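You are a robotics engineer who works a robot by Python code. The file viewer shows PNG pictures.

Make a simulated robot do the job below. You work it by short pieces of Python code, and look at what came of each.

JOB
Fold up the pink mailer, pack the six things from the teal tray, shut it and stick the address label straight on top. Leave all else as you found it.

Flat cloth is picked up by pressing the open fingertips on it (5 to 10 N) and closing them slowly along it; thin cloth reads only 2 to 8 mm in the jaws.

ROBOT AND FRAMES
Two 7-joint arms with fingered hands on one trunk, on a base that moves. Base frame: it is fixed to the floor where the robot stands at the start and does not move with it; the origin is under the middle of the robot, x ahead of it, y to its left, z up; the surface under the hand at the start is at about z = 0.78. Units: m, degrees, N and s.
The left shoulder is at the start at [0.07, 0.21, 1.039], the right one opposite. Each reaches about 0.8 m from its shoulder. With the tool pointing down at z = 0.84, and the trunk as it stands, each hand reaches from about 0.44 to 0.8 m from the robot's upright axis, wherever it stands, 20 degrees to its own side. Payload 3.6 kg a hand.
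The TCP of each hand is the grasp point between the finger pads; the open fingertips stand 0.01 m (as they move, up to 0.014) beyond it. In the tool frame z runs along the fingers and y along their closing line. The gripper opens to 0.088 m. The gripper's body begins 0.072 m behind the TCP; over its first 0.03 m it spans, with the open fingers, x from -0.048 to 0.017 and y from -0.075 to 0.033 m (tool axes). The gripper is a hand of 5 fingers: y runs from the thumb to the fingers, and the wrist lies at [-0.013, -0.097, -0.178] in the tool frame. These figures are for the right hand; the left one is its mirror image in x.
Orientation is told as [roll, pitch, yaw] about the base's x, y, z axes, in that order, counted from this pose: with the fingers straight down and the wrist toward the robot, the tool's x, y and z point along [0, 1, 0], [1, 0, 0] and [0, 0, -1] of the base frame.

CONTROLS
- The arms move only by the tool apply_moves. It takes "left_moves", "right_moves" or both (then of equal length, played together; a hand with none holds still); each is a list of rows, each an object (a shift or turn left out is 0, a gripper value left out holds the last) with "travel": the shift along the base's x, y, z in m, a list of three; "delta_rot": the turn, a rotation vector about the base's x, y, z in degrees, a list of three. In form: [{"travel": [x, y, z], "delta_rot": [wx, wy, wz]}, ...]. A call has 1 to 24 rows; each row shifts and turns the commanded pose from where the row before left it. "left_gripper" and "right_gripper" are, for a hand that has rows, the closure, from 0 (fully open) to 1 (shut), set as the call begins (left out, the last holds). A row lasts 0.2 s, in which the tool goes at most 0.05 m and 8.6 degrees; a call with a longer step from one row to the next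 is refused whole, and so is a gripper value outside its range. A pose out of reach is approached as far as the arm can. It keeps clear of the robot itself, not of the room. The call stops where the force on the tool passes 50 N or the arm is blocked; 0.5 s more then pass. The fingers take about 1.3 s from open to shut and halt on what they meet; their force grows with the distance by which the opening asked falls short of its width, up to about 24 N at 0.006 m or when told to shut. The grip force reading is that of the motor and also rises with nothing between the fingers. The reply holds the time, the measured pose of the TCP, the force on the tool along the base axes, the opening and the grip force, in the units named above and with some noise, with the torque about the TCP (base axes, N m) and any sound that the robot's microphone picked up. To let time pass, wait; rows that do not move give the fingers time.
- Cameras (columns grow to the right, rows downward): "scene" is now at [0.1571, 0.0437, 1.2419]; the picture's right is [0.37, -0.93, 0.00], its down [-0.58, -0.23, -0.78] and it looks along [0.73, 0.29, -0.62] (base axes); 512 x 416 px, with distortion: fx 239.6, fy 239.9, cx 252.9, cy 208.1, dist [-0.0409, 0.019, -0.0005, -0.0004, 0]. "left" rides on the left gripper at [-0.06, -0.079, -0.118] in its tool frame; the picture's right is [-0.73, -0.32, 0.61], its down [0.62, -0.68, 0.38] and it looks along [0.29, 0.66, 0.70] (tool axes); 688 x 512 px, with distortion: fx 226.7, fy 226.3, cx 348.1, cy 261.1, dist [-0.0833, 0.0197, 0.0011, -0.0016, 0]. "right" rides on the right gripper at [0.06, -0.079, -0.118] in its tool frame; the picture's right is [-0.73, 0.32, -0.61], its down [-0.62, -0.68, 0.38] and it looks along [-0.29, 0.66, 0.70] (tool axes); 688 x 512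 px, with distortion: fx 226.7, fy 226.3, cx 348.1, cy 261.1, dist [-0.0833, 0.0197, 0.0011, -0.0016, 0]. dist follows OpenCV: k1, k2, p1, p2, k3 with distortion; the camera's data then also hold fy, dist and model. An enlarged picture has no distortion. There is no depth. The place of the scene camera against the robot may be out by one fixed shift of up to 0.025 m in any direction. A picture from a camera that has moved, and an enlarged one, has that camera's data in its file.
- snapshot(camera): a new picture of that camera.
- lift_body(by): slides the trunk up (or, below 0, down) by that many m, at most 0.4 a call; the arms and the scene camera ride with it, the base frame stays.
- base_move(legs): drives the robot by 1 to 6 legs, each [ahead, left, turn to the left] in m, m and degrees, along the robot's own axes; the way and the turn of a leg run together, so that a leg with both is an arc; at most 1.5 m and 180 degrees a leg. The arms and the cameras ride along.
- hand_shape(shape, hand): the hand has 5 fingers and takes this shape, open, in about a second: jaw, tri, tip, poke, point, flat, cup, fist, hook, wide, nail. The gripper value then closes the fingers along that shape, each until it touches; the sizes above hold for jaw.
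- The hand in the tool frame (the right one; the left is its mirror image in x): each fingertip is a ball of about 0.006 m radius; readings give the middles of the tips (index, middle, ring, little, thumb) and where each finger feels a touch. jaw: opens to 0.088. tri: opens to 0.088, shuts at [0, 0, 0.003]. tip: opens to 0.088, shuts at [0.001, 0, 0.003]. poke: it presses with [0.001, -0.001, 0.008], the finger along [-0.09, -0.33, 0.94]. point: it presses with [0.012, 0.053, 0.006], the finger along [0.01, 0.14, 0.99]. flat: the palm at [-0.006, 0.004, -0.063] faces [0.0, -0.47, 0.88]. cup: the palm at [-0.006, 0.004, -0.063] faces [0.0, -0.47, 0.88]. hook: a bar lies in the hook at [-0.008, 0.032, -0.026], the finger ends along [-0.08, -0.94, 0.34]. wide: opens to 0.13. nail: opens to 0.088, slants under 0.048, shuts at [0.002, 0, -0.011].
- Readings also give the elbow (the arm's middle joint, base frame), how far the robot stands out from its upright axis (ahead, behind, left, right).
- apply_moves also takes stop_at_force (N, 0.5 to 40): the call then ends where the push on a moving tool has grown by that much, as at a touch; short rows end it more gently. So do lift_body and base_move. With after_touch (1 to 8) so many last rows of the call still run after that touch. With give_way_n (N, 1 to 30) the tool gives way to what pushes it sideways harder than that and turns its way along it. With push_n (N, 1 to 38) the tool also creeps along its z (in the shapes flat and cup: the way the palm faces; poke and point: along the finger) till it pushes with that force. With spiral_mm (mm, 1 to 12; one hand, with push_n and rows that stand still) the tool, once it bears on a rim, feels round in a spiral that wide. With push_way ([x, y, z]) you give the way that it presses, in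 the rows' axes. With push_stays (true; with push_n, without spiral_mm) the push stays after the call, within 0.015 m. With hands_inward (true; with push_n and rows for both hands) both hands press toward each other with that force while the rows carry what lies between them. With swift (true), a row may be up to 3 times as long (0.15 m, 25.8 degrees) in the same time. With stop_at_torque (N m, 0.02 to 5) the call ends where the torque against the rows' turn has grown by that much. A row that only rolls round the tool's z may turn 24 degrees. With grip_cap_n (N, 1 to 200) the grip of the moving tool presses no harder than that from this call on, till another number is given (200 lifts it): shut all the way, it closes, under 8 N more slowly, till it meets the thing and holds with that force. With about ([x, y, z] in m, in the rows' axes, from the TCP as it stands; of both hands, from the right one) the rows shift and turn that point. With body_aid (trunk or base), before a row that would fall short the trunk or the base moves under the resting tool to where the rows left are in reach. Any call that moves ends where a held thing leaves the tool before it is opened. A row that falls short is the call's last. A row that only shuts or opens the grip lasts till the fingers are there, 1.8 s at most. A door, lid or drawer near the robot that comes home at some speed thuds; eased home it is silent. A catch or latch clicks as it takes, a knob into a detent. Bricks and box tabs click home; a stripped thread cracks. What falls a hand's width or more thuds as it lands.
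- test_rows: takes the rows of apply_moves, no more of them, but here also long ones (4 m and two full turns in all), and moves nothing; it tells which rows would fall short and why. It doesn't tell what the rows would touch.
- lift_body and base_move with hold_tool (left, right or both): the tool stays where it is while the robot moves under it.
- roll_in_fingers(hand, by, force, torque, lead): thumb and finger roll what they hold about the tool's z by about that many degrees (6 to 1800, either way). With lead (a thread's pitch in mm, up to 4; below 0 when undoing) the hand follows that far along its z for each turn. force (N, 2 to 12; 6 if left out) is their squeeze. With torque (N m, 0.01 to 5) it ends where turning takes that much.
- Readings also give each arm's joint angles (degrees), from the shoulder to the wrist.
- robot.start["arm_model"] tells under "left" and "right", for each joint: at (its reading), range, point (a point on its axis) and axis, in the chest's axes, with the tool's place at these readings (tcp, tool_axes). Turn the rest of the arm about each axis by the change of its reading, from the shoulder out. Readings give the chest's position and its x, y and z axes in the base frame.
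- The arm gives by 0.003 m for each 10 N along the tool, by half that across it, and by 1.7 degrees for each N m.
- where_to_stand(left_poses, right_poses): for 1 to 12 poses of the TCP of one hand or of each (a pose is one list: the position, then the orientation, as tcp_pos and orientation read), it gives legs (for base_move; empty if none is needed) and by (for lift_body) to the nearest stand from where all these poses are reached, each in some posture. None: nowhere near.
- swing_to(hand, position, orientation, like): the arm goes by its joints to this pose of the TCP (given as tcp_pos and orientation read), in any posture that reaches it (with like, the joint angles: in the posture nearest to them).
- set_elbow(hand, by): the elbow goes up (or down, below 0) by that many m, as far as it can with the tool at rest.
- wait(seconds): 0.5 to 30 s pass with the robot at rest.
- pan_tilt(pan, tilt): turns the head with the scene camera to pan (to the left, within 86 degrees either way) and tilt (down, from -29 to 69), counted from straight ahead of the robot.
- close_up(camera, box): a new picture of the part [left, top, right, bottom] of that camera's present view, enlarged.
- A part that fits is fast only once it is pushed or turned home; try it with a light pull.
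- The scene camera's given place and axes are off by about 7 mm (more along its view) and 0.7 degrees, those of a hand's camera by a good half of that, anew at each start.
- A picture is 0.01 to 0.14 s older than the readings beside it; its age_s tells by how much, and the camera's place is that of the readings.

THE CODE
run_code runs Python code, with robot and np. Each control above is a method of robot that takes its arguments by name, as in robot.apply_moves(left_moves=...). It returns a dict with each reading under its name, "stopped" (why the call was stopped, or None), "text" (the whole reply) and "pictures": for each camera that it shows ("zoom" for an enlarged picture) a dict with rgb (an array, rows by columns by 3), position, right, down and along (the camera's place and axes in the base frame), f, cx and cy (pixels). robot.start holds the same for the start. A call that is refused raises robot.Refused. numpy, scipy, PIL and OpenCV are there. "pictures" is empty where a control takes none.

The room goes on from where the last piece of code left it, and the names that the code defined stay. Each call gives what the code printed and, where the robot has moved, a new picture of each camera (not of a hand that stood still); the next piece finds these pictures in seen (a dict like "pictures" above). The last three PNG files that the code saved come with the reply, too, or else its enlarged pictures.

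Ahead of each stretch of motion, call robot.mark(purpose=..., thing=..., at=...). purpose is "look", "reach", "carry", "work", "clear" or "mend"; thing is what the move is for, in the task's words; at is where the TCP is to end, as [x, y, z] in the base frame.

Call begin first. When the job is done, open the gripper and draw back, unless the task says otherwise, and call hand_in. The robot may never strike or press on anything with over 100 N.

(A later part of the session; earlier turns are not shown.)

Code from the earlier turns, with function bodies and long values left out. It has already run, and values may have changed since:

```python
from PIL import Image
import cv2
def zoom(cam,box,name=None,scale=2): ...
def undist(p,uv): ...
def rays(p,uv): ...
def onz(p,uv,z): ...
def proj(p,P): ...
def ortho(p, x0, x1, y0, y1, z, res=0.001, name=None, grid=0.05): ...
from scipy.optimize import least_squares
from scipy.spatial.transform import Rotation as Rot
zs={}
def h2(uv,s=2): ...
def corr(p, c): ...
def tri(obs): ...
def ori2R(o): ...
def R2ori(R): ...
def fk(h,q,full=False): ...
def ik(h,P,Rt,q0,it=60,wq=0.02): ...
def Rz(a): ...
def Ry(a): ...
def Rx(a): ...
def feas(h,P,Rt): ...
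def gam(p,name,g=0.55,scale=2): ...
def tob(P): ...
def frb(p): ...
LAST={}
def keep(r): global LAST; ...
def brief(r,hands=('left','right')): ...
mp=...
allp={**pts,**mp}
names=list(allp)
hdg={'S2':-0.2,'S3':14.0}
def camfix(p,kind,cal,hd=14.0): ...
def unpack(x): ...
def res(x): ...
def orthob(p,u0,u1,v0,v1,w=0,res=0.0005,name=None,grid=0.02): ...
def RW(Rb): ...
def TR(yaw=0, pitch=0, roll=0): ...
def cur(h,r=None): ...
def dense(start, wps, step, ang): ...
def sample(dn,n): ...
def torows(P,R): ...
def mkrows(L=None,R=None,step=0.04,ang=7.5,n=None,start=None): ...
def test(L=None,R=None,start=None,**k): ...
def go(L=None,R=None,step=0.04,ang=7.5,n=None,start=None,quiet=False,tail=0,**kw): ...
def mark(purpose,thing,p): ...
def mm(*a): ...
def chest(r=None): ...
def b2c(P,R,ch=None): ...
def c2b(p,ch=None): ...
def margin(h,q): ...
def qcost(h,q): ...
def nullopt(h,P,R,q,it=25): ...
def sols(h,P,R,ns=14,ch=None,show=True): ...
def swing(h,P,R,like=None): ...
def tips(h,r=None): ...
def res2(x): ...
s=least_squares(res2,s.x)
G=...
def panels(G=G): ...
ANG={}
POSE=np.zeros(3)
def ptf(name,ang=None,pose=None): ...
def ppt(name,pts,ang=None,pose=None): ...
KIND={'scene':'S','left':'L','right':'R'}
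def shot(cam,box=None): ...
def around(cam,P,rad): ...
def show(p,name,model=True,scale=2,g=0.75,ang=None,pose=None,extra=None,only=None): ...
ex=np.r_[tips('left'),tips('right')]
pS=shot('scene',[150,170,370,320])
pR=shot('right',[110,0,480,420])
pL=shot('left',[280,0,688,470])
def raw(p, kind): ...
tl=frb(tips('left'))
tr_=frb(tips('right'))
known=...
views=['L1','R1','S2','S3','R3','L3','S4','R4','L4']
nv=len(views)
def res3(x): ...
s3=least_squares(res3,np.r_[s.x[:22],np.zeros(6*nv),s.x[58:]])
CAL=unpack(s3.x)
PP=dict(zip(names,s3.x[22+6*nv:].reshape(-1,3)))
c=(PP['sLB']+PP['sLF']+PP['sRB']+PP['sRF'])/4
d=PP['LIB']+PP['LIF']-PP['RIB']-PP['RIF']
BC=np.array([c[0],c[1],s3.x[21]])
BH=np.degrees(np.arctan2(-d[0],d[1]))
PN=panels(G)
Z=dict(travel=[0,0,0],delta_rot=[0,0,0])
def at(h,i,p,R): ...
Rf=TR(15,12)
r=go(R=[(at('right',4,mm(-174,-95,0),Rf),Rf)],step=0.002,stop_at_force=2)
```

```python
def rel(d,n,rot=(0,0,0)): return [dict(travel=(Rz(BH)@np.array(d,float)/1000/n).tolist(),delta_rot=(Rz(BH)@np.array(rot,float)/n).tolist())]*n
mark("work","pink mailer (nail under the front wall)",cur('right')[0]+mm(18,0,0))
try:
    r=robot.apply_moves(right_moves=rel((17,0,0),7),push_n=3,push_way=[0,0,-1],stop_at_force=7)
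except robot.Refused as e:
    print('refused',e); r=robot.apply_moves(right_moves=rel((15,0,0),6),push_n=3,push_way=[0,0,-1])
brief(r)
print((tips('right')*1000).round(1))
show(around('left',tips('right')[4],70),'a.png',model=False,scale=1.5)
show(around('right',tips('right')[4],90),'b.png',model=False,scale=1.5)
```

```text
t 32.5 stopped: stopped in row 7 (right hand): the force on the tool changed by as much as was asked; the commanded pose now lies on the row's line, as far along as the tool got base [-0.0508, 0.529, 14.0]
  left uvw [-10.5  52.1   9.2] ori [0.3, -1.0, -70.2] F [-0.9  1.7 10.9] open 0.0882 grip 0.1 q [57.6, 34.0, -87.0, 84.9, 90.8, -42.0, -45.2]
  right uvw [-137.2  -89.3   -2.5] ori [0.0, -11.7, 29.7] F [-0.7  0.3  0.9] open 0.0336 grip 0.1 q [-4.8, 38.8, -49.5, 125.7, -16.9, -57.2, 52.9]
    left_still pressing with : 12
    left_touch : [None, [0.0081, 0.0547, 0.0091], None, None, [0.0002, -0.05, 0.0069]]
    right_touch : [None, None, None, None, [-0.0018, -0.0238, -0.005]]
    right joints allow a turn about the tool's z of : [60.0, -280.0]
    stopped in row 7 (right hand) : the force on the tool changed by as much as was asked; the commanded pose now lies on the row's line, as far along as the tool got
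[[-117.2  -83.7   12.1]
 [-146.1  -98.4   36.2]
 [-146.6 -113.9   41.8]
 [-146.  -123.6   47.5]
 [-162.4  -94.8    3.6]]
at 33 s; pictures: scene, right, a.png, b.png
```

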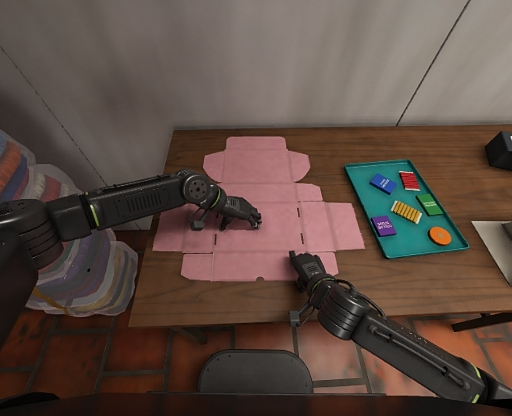

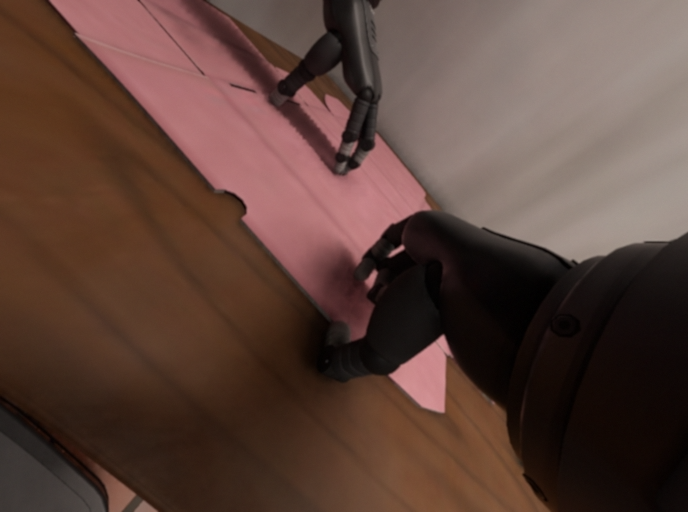

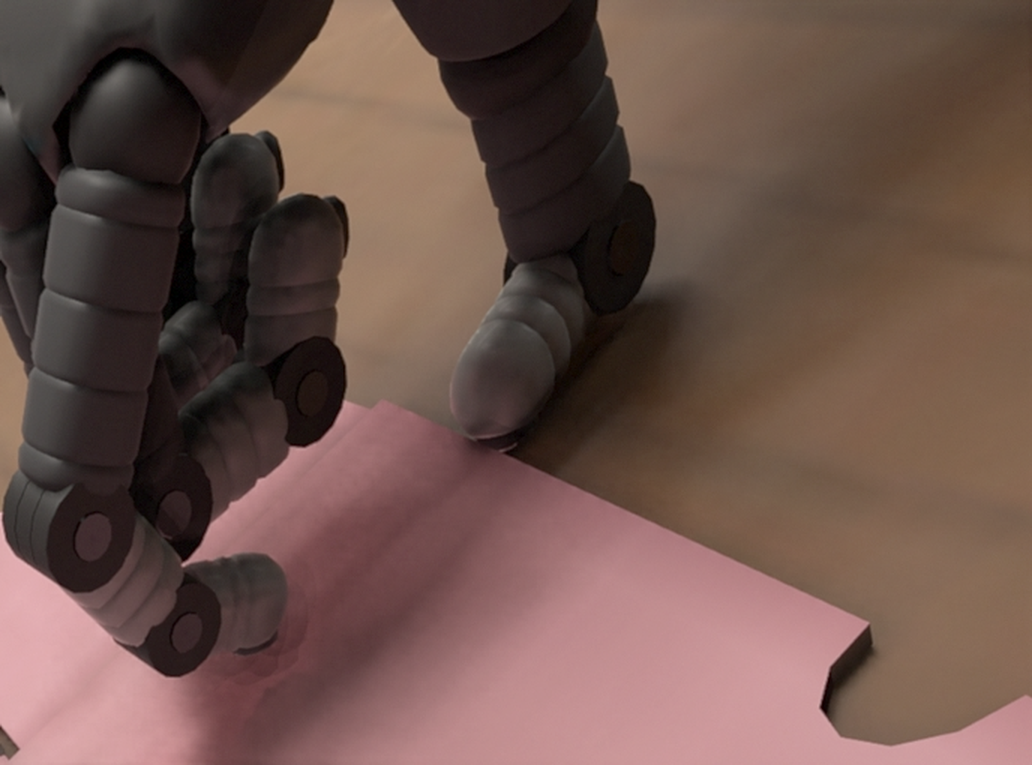

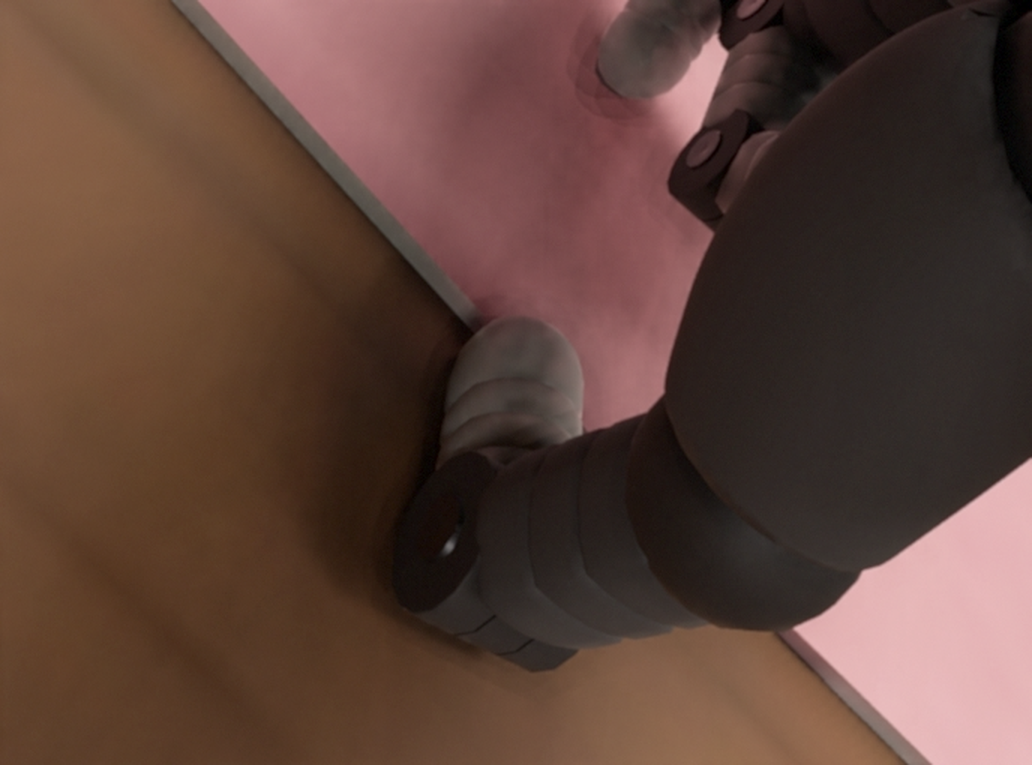

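```python
def bdir(d): 
    d=np.array(d,float);return (Rz(BH)@(d/np.linalg.norm(d))).tolist()
mark("work","pink mailer (lift the front wall)",cur('right')[0]+mm(3,0,14))
r=robot.apply_moves(right_moves=[Z]*2+rel((1.5,0,14),6),push_n=4,push_way=bdir((1,0,0)))
brief(r)
print((tips('right')*1000).round(1))
show(around('left',tips('right')[4],110),'a.png',model=False,scale=1.5)
show(around('right',tips('right')[4],110),'b.png',model=False,scale=1.5)
```

```text
t 34.8 stopped: None base [-0.0507, 0.529, 14.0]
  left uvw [-8.5 51.6  9.2] ori [0.4, -1.1, -70.3] F [-0.2 -0.5 13.5] open 0.082 grip 0.1 q [57.5, 34.0, -86.9, 84.9, 90.9, -41.8, -45.4]
  right uvw [-135.8  -91.    10.9] ori [0.1, -11.7, 29.8] F [0.9 0.1 0.6] open 0.033 grip 0.0 q [-4.2, 39.2, -49.1, 127.9, -15.3, -59.3, 51.8]
    left_still pressing with : 12
    left_touch : [None, [0.0072, 0.0538, 0.011], None, None, None]
    right joints allow a turn about the tool's z of : [60.0, -280.0]
[[-115.7  -85.3   25.5]
 [-144.7 -100.1   49.5]
 [-145.1 -115.6   55.1]
 [-144.4 -125.3   60.9]
 [-159.5  -96.4   16.1]]
at 35 s; pictures: scene, right, left, a.png, b.png
```

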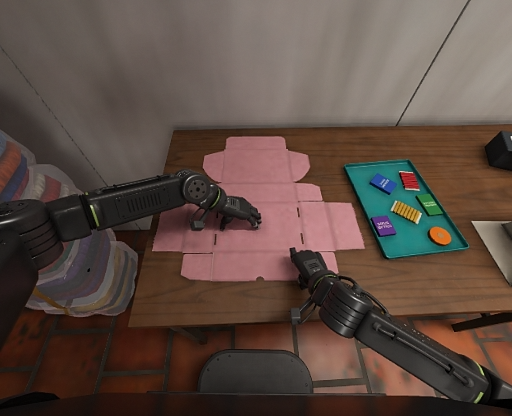

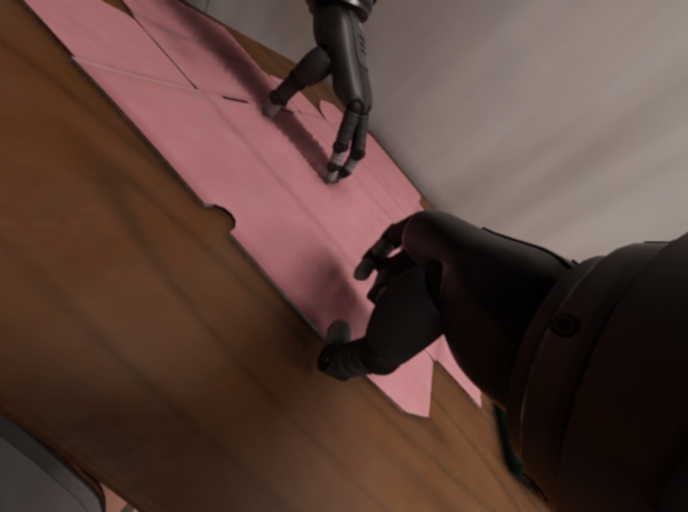

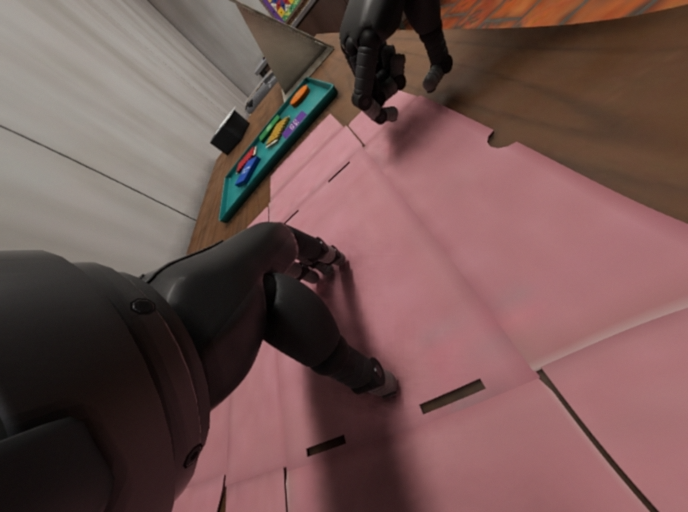

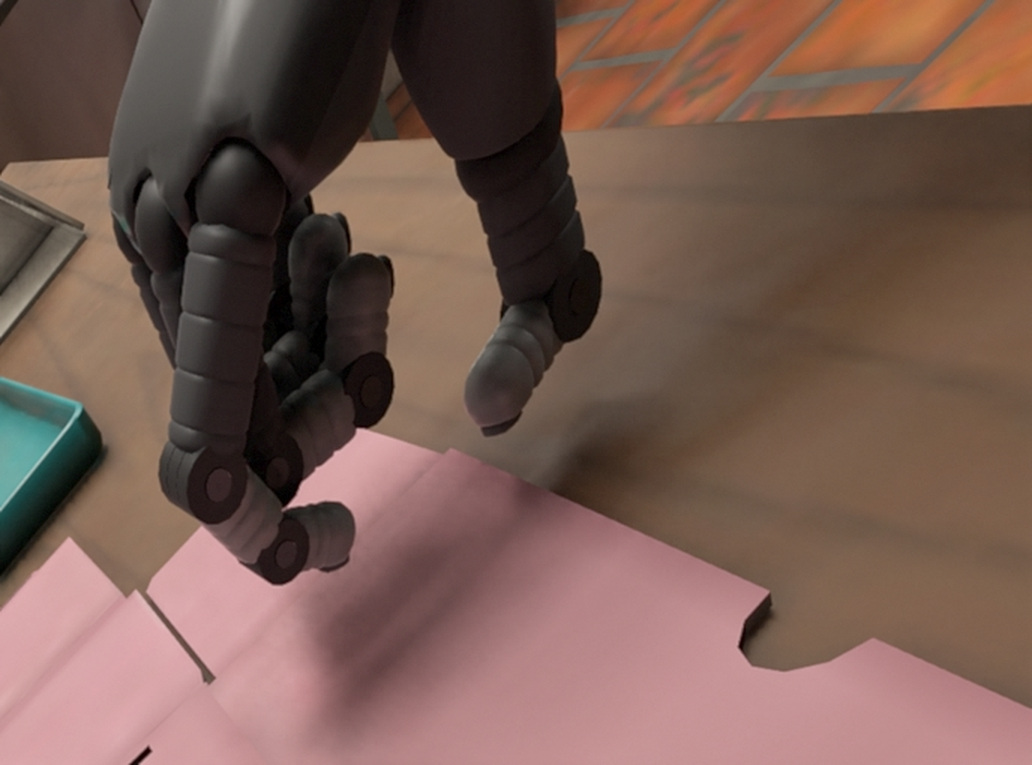

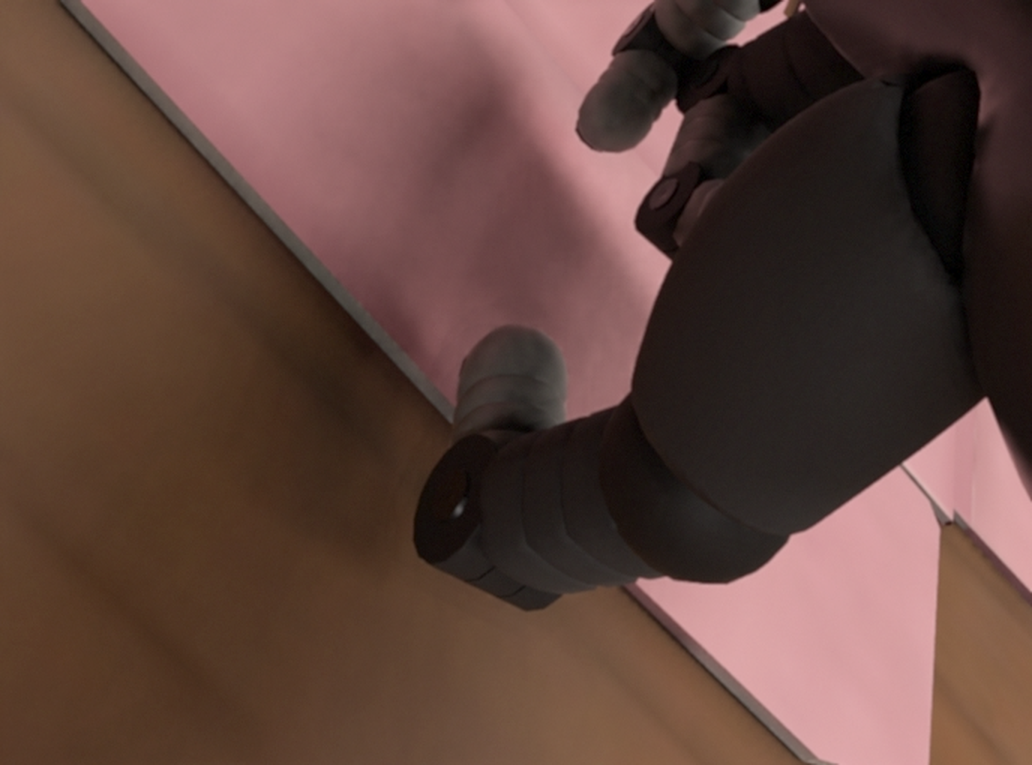

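```python
ex=np.r_[tips('left'),tips('right')]
show(shot('scene',[150,170,370,320]),'a.png',extra=ex)
p=around('left',tips('right')[4],30);show(p,'b.png',model=False,scale=1.5,g=0.5,extra=tips('right')[4])
print(LAST['left_fingertips'],LAST['right_fingertips'])
```

```text
[[-0.0044, 0.0497, 0.0022], [0.0087, 0.0514, 0.0043], [0.023, 0.0504, -0.0001], [0.0361, 0.0484, -0.0168], [-0.0004, -0.0503, 0.0006]] [[0.0004, 0.0234, -0.0101], [-0.0065, -0.0028, -0.0401], [-0.0214, -0.006, -0.0465], [-0.0309, -0.0066, -0.0525], [0.0008, -0.0227, -0.01]]
at 35 s; pictures: a.png, b.png
```

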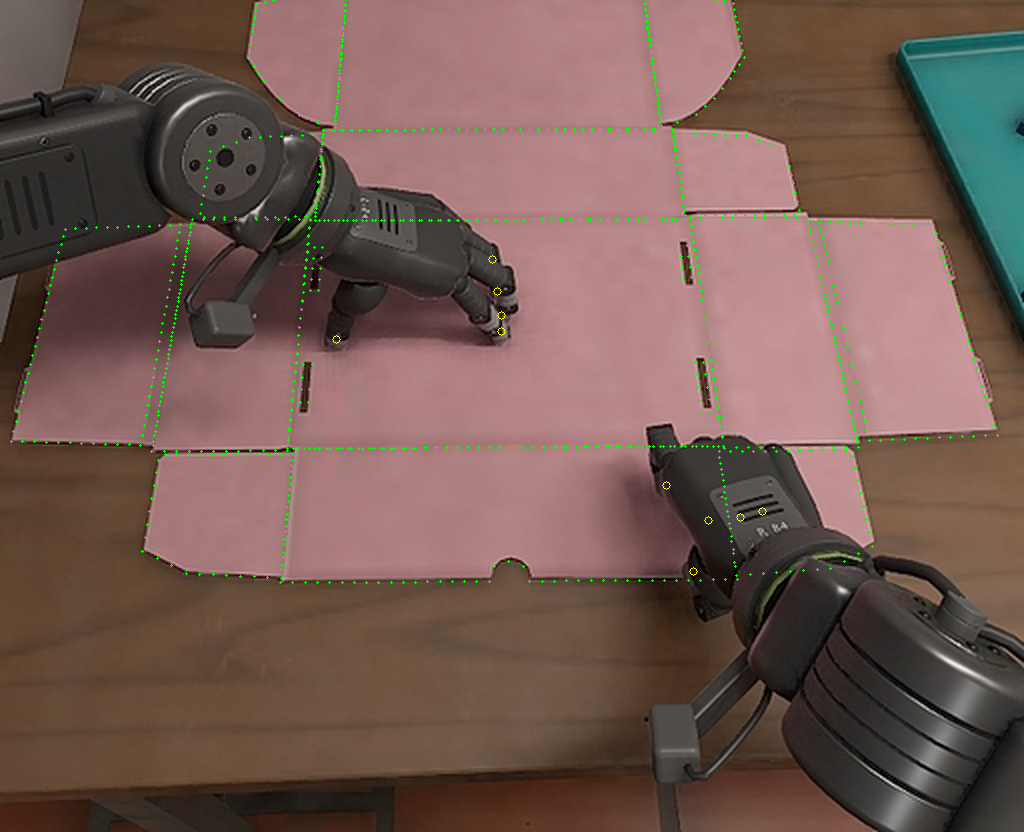

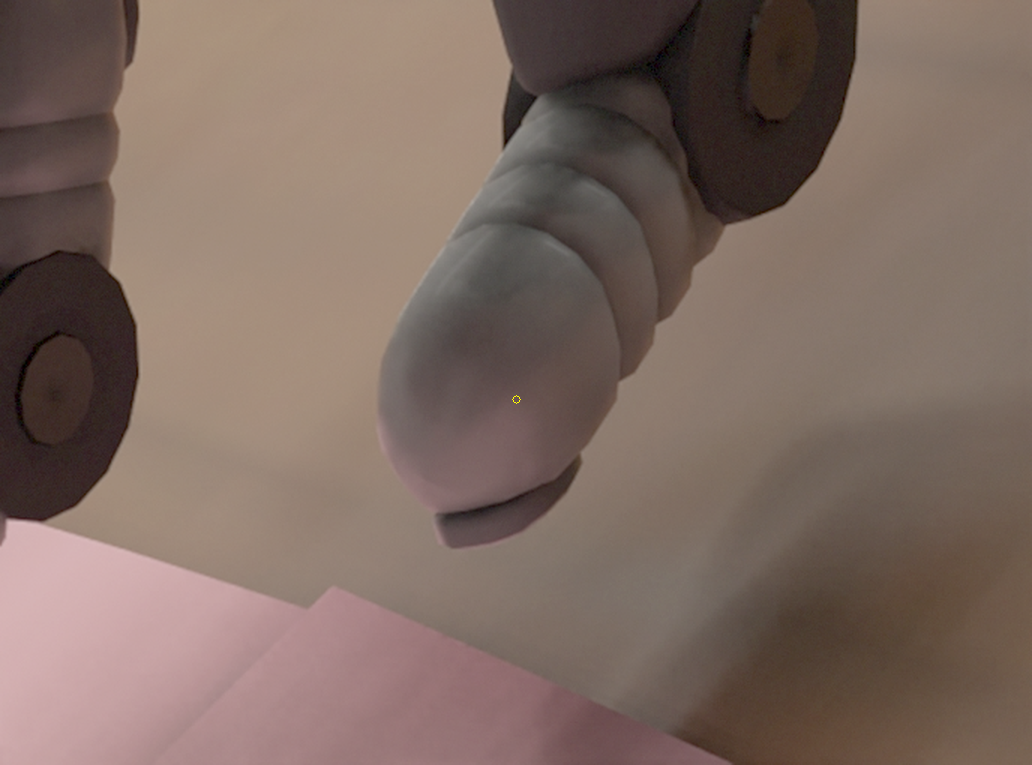

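```python
POSE=np.array([1.2,0,0.4])
mark("work","pink mailer (hold the floor panel down)",cur('left')[0])
r=robot.apply_moves(left_moves=[Z]*3,push_n=18,push_stays=True);keep(r)
p0=mm(-168,-68,4.3)
mark("mend","pink mailer (front wall edge, second try)",at('right',4,p0,Rf))
r=go(R=[(at('right',4,mm(-170,-72,14),Rf),Rf),(at('right',4,p0,Rf),Rf,0.3)],step=0.012)
print((tips('right')*1000).round(1))
mark("work","pink mailer (lift the front wall)",cur('right')[0]+mm(18,0,40))
ths=np.radians([1,2.5,4.5,7,10,13,17,21,25,29])
arc=np.array([[78*(1-np.cos(t)),0,78*np.sin(t)] for t in np.r_[0,ths]])
rows=[Z]*5+[rel(d,1)[0] for d in np.diff(arc,axis=0)]
r=robot.apply_moves(right_moves=rows,push_n=5,push_way=bdir((1,0,0)),push_stays=True)
brief(r)
print((tips('right')*1000).round(1))
show(around('left',tips('right')[4],110),'a.png',model=False,scale=1.5)
show(around('right',tips('right')[4],110),'b.png',model=False,scale=1.5)
```

```text
t 37.9 stopped: None base [-0.0508, 0.529, 14.0]
  right uvw [-144.6  -62.4   -1.9] ori [-0.1, -11.8, 29.8] F [0.1 0.5 0.5] open 0.033 grip 0.1 q [-4.8, 33.6, -51.6, 124.9, -20.0, -60.2, 51.4]
    left_still pressing with : 18
    left_touch : [None, [0.0068, 0.0521, 0.0088], None, None, [-0.0033, -0.0521, 0.007]]
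    right joints allow a turn about the tool's z of : [60.0, -280.0]
[[-124.6  -56.7   12.7]
 [-153.6  -71.4   36.8]
 [-154.1  -86.9   42.4]
 [-153.4  -96.6   48.2]
 [-168.3  -67.8    3.2]]
t 41.8 stopped: None base [-0.0508, 0.529, 14.0]
  left uvw [-7.8 51.6  8.6] ori [0.5, -1.4, -70.1] F [-0.1  0.8 19.3] open 0.0786 grip 0.0 q [57.3, 33.8, -86.7, 84.5, 91.2, -41.8, -46.0]
  right uvw [-121.   -62.    36.6] ori [-0.1, -11.8, 29.8] F [ 0.2 -0.4  0.9] open 0.033 grip 0.1 q [0.2, 33.0, -49.6, 128.9, -12.9, -66.3, 46.9]
    left_still pressing with : 18
    left_touch : [None, [0.0071, 0.0533, 0.0096], None, None, [-0.0031, -0.0512, 0.007]]
    right_still pressing with : 5
    right joints allow a turn about the tool's z of : [50.0, -290.0]
[[-101.   -56.3   51.2]
 [-130.   -71.    75.3]
 [-130.5  -86.5   80.9]
 [-129.8  -96.2   86.7]
 [-144.7  -67.4   41.7]]
at 45 s; pictures: scene, right, left, a.png, b.png
```

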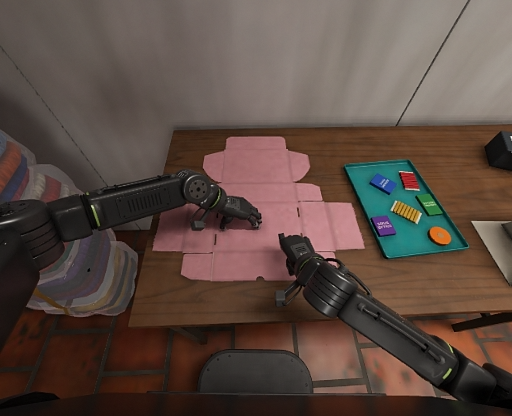

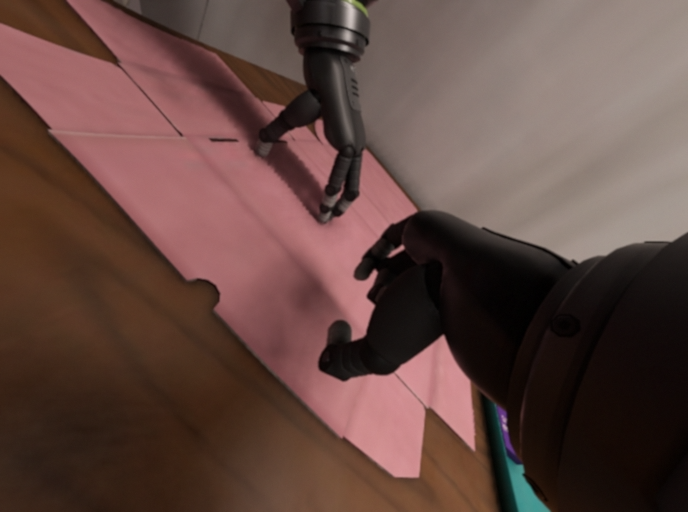

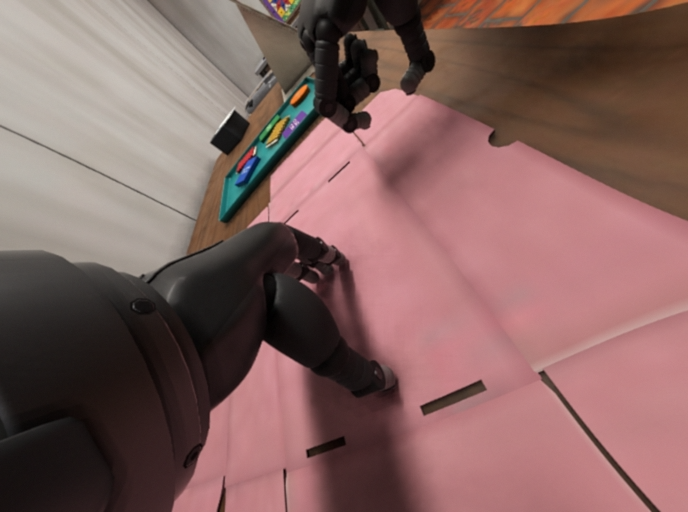

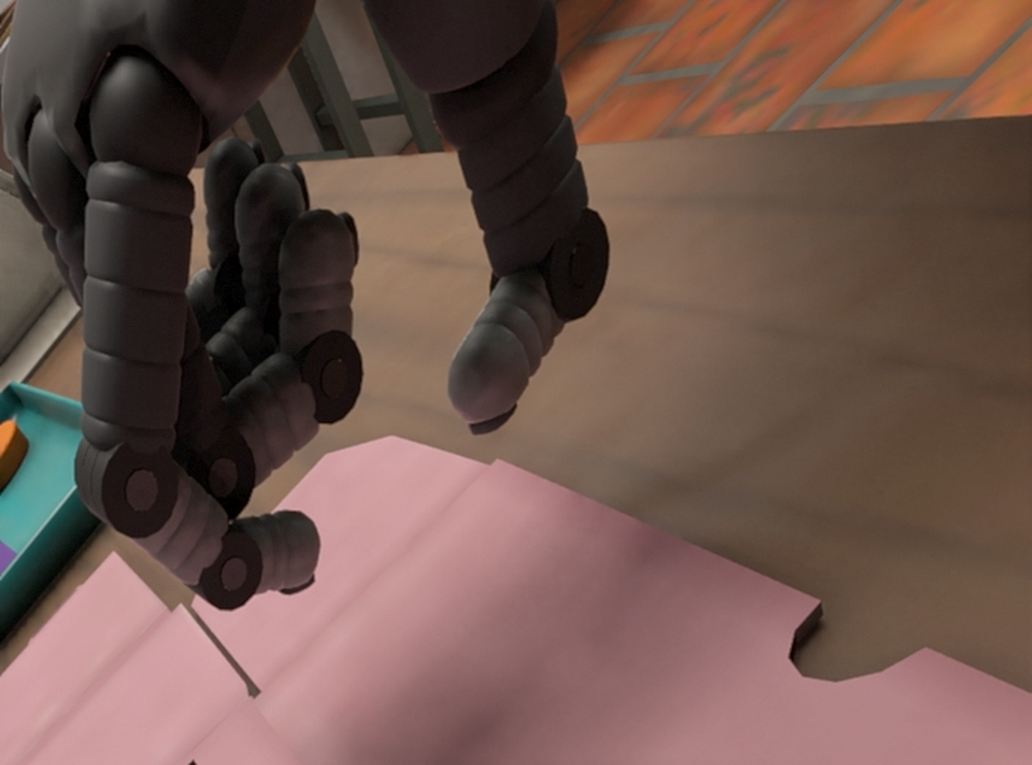

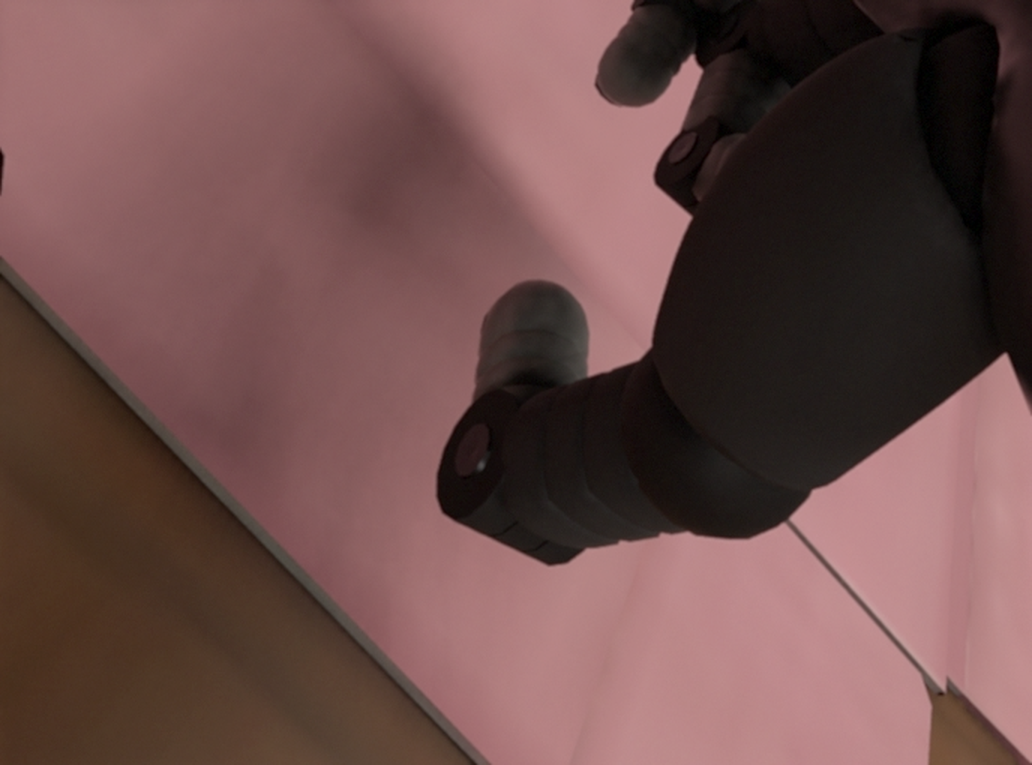

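```python
p=around('right',tips('left')[4],28);show(p,'a.png',model=False,scale=1.5,g=0.5,extra=tips('left')[4])
p=around('left',tips('right')[0],35);show(p,'b.png',model=False,scale=1.5,g=0.5,extra=tips('right')[0])
p=around('right',tips('left')[0],28);show(p,'c.png',model=False,scale=1.5,g=0.5,extra=tips('left')[0])
```

```text
at 50 s; pictures: a.png, b.png, c.png
```

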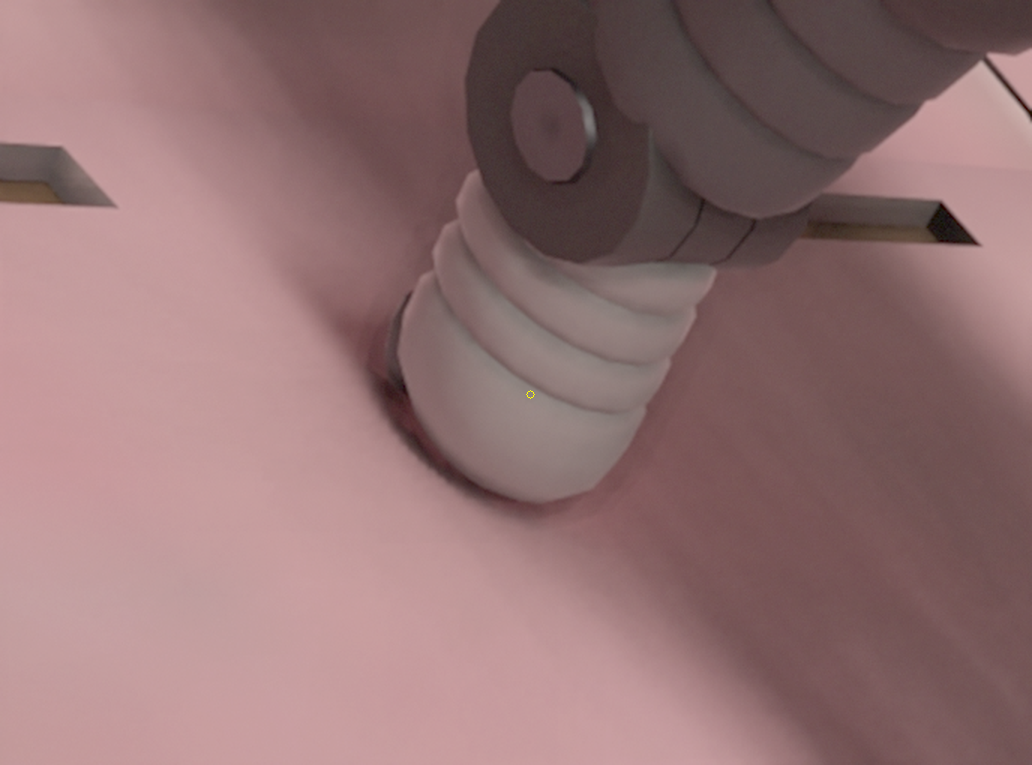

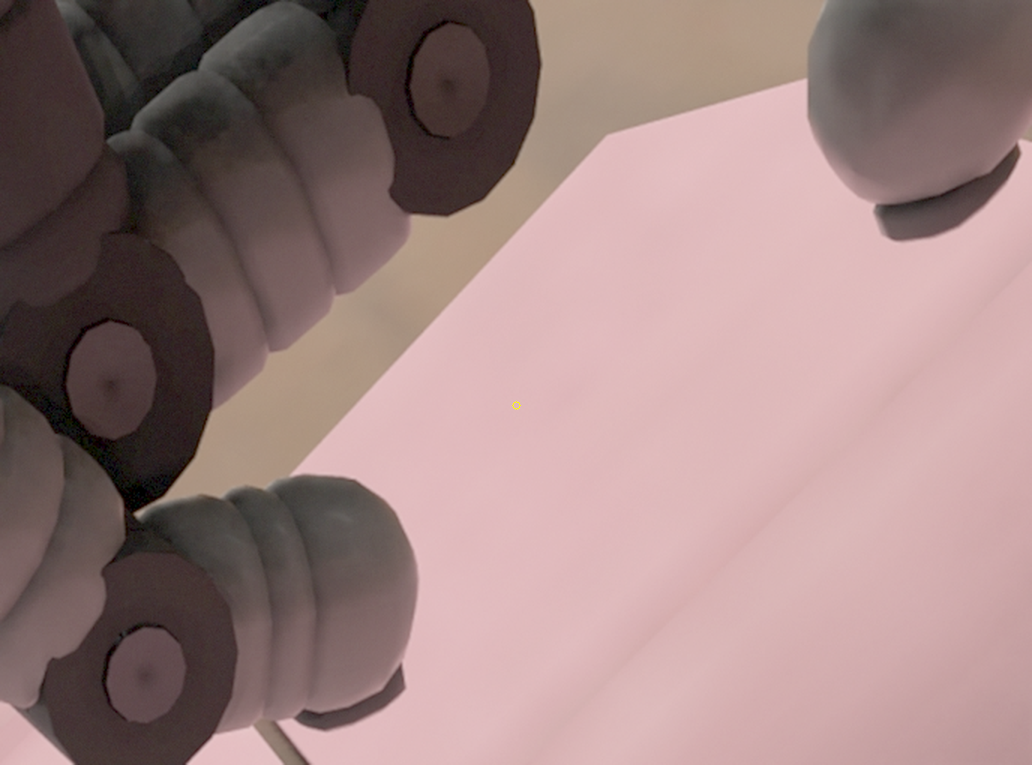

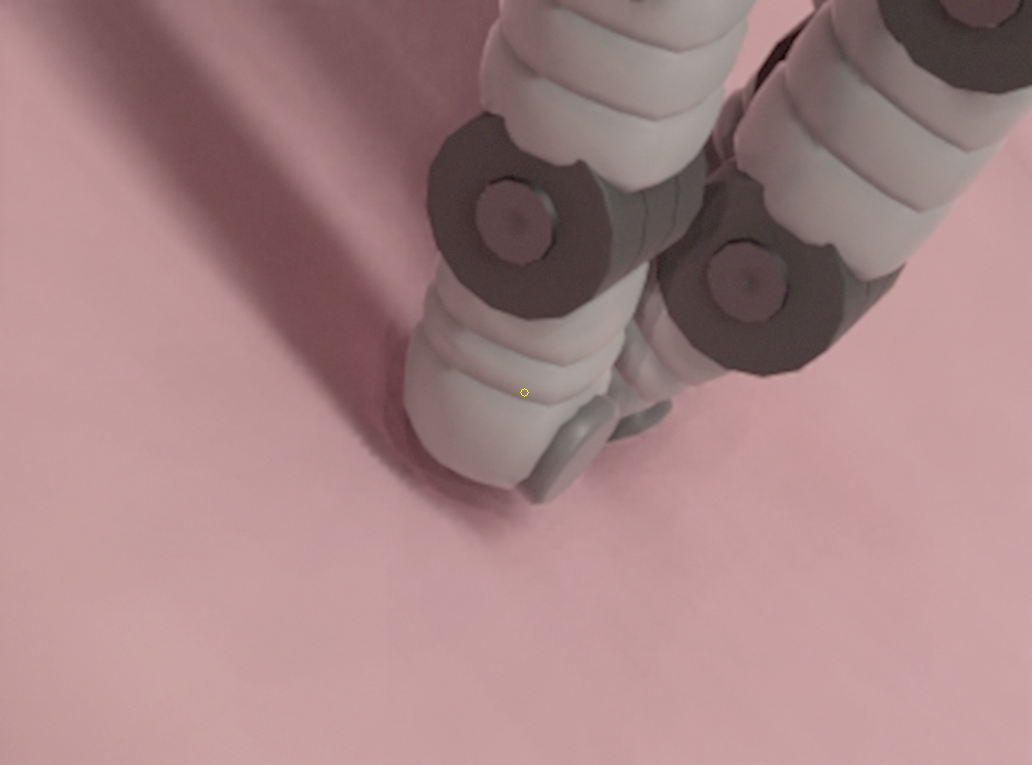

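```python
r=robot.wait(seconds=0.5);brief(r)
TH=mm(0.3,-49.1,1.2)
def tp(p,R,t=TH): return (np.array(p)-R@t,R)
for yaw in (10,25):
    test(R=[tp(mm(-172,-55,15),TR(yaw,5)),tp(mm(-166,-55,3.5),TR(yaw,5)),tp(mm(-166,-55,3.5),TR(yaw,25)),tp(mm(-166,-55,3.5),TR(yaw,42)),tp(mm(-145,-55,45),TR(yaw,42))])
    sols('right',*tp(mm(-166,-55,3.5),TR(yaw,42)))
```

```text
t 52.2 stopped: None base [-0.0508, 0.529, 14.0]
  left uvw [-7.7 51.5  8.2] ori [0.4, -1.3, -70.1] F [ 0.6 -0.1 17.5] open 0.0777 grip 0.0 q [57.3, 33.8, -86.7, 84.5, 91.1, -41.8, -45.9]
  right uvw [-105.6  -62.5   36.2] ori [-0.1, -11.8, 29.8] F [-0.7 -0.4 -0.4] open 0.033 grip 0.1 q [2.2, 32.1, -48.9, 126.9, -10.8, -66.0, 46.0]
    left_mean force : [-0.14, -0.83, 18.43]
    left_still pressing with : 18
    left_touch : [None, [0.0065, 0.0516, 0.0088], None, None, [-0.0031, -0.0521, 0.0076]]
    right_mean force : [0.02, -0.07, -0.22]
    right_still pressing with : 5
every row is in reach
right fingertips at the last pose, as now bent (base frame): [[0.343, 0.575, 0.885], [0.31, 0.551, 0.89], [0.311, 0.536, 0.892], [0.311, 0.525, 0.896], [0.311, 0.56, 0.855]]
    right [-28.  16. -34. 118. -77. -27.  76.] min margin 26.0 elbow [-547. -268.  152.]
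    right [ -40.  -11.  -14.  118. -127.    4.  109.] min margin 12.0 elbow [-597. -132.  180.]
every row is in reach
right fingertips at the last pose, as now bent (base frame): [[0.336, 0.585, 0.885], [0.311, 0.554, 0.89], [0.315, 0.539, 0.892], [0.318, 0.528, 0.896], [0.309, 0.563, 0.855]]
    right [ -8.  39. -56. 119. -69. -35.  89.] min margin 25.0 elbow [-447. -376.  174.]
    right [-29.  17. -27. 119. -37.  -9.  39.] min margin 25.0 elbow [-550. -278.  155.]
    right [ -35.    3.  -16.  119. -127.   12.  118.] min margin 25.0 elbow [-579. -207.  159.]
at 54 s; pictures: scene, right
```

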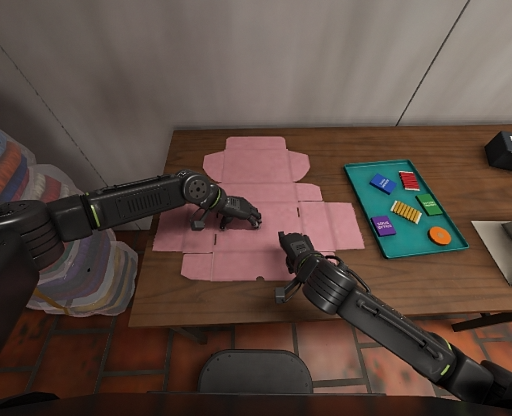

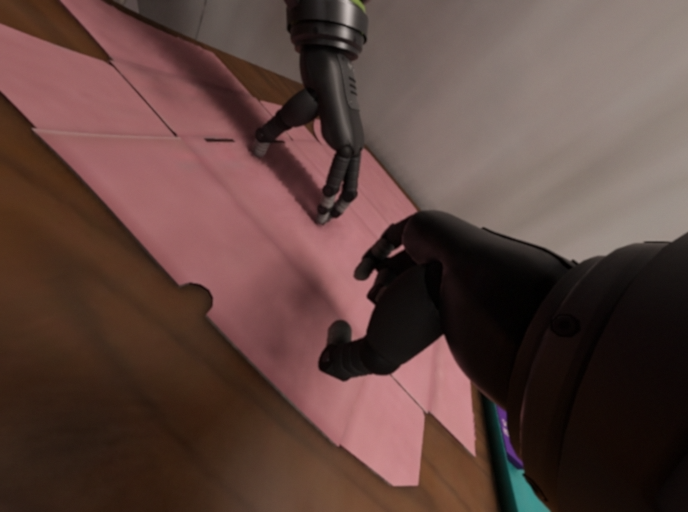

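```python
def TV(yaw,tilt): return Ry(-tilt)@TR(yaw)
w0=tp(mm(-167.5,-55,3.2),TV(20,4))
mark("mend","pink mailer (front wall edge, rolling the thumb)",w0[0])
r=go(R=[tp(mm(-170,-56,22),TV(20,6)),tp(mm(-169,-55,9),TV(20,4))+(0.4,),w0+(0.12,)],step=0.02,right_gripper=0.0)
print((tips('right')*1000).round(1),LAST['right_fingertips'])
mark("work","pink mailer (lift the front wall)",tp(mm(-163,-55,3.2),TV(20,40))[0])
ab=(Rz(BH)@(cur('right')[1]@TH)).tolist()
r=robot.apply_moves(right_moves=[Z]*5+rel((0,0,0),8,(0,-37,0)),about=ab,push_n=8,push_way=bdir((1,0,0)),push_stays=True)
brief(r)
print((tips('right')*1000).round(1))
show(around('left',tips('right')[4],70),'a.png',model=False,scale=1.5)
show(around('right',tips('right')[4],110),'b.png',model=False,scale=1.5)
```

```text
t 56.0 stopped: None base [-0.0508, 0.529, 14.0]
  right uvw [-120.8  -38.3    8.8] ori [-1.2, -4.0, 35.2] F [-0.7 -0.7 -0.1] open 0.0881 grip 0.1 q [5.4, 28.5, -52.6, 122.0, -4.8, -69.4, 40.2]
    left_still pressing with : 18
    left_touch : [None, [0.0078, 0.0531, 0.0098], None, None, [-0.0023, -0.0507, 0.0069]]
    right_touch : [None, None, None, None, [0.0, -0.051, 0.0072]]
    right joints allow a turn about the tool's z of : [50.0, -270.0]
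[[ -74.8  -21.6   10.4]
 [-124.1  -45.5   48.7]
 [-122.4  -60.6   55.2]
 [-120.1  -69.8   61.3]
 [-167.7  -56.     4.3]] [[-0.0002, 0.0489, 0.0018], [-0.0065, -0.0028, -0.0401], [-0.0214, -0.006, -0.0465], [-0.0309, -0.0066, -0.0525], [-0.0004, -0.0504, 0.001]]
t 59.5 stopped: None base [-0.0508, 0.529, 14.0]
  left uvw [-9.  51.7  8. ] ori [1.0, -1.3, -69.8] F [ 2.6 -2.  17.9] open 0.0794 grip 0.2 q [57.2, 33.9, -86.8, 84.7, 90.4, -41.2, -45.2]
  right uvw [-115.6  -38.5   36.6] ori [-16.3, -36.8, 40.7] F [-11.7   0.9   8.8] open 0.0797 grip 0.1 q [-10.7, 27.7, -52.1, 118.7, -61.2, -45.3, 61.5]
    left_still pressing with : 18
    left_touch : [None, [0.0078, 0.0517, 0.0103], None, None, [-0.0028, -0.0513, 0.007]]
    right_still pressing with : 8
    right_touch : [None, None, None, None, [-0.0026, -0.0574, 0.004]]
    right joints allow a turn about the tool's z of : [80.0, -240.0]
[[ -79.2  -21.7   64.5]
 [-141.6  -45.4   67.2]
 [-144.1  -60.5   73.5]
 [-145.8  -69.6   79.9]
 [-153.3  -57.8    6.2]]
at 62 s; pictures: scene, right, a.png, b.png
```

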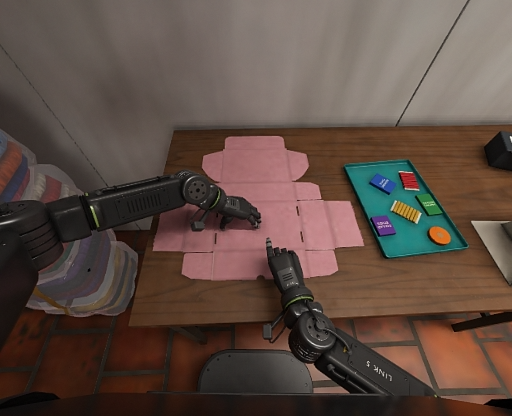

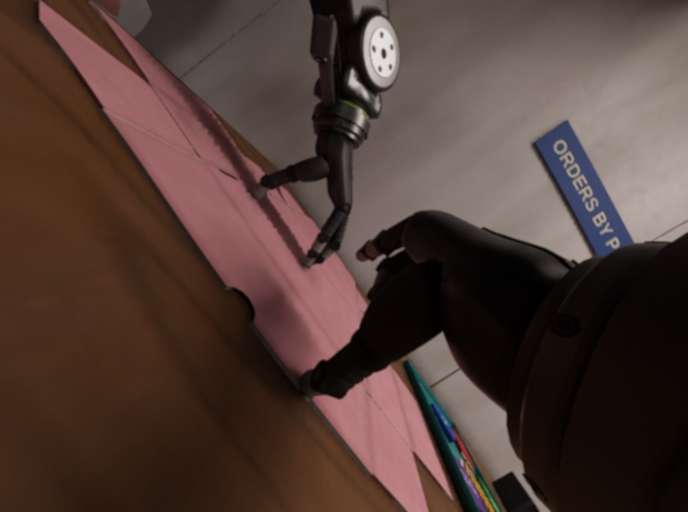

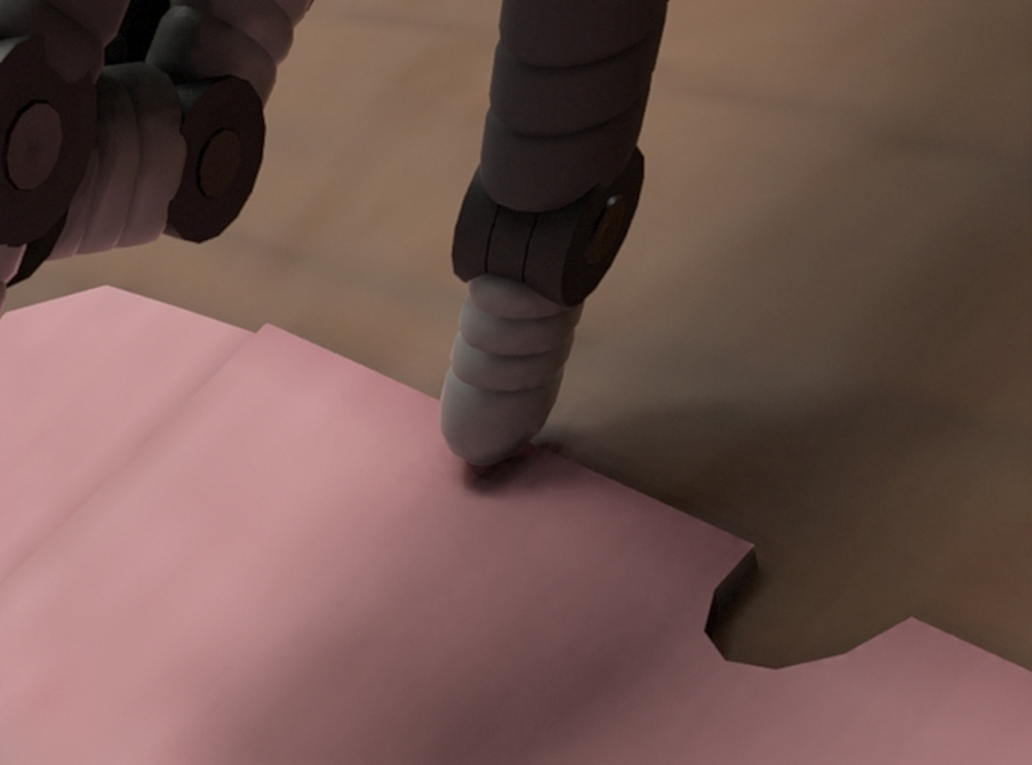

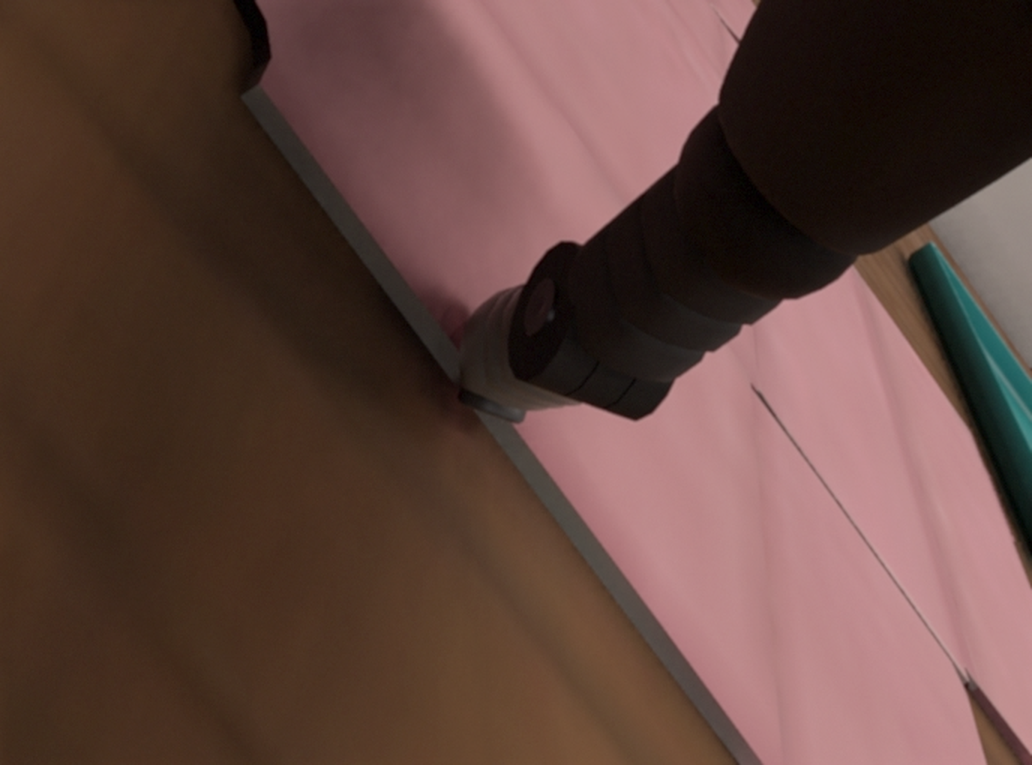

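```python
mark("work","pink mailer (lift the front wall)",cur('right')[0]+mm(0,0,10))
r=robot.apply_moves(right_moves=rel((0,0,10),7)+[Z]*2,push_n=7,push_way=bdir((1,0,0)),push_stays=True)
brief(r)
print((tips('right')*1000).round(1))
show(around('left',tips('right')[4],70),'a.png',model=False,scale=1.5)
show(around('right',tips('right')[4],110),'b.png',model=False,scale=1.5)
```

```text
t 64.8 stopped: None base [-0.0508, 0.529, 14.0]
  left uvw [-7.9 51.8  8.8] ori [0.9, -1.3, -69.6] F [ 0.4  1.4 17.8] open 0.0782 grip 0.0 q [57.2, 34.1, -86.8, 84.9, 90.3, -41.2, -44.9]
  right uvw [-107.2  -38.2   44.6] ori [-16.4, -38.1, 40.9] F [ 0.7  0.  -0.9] open 0.083 grip 0.0 q [-10.3, 27.8, -51.5, 119.1, -61.6, -44.6, 61.7]
    left_mean force : [0.48, 1.92, 18.72]
    left_still pressing with : 18
    left_touch : [None, [0.0055, 0.0532, 0.0106], None, None, [-0.0035, -0.0514, 0.0073]]
    right_mean force : [0.18, 0.31, 0.01]
    right_still pressing with : 7
    right joints allow a turn about the tool's z of : [70.0, -240.0]
[[ -71.3  -21.6   73.4]
 [-133.7  -45.4   74.5]
 [-136.3  -60.5   80.7]
 [-138.2  -69.7   87. ]
 [-142.2  -55.8   12.9]]
at 67 s; pictures: scene, right, a.png, b.png
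```

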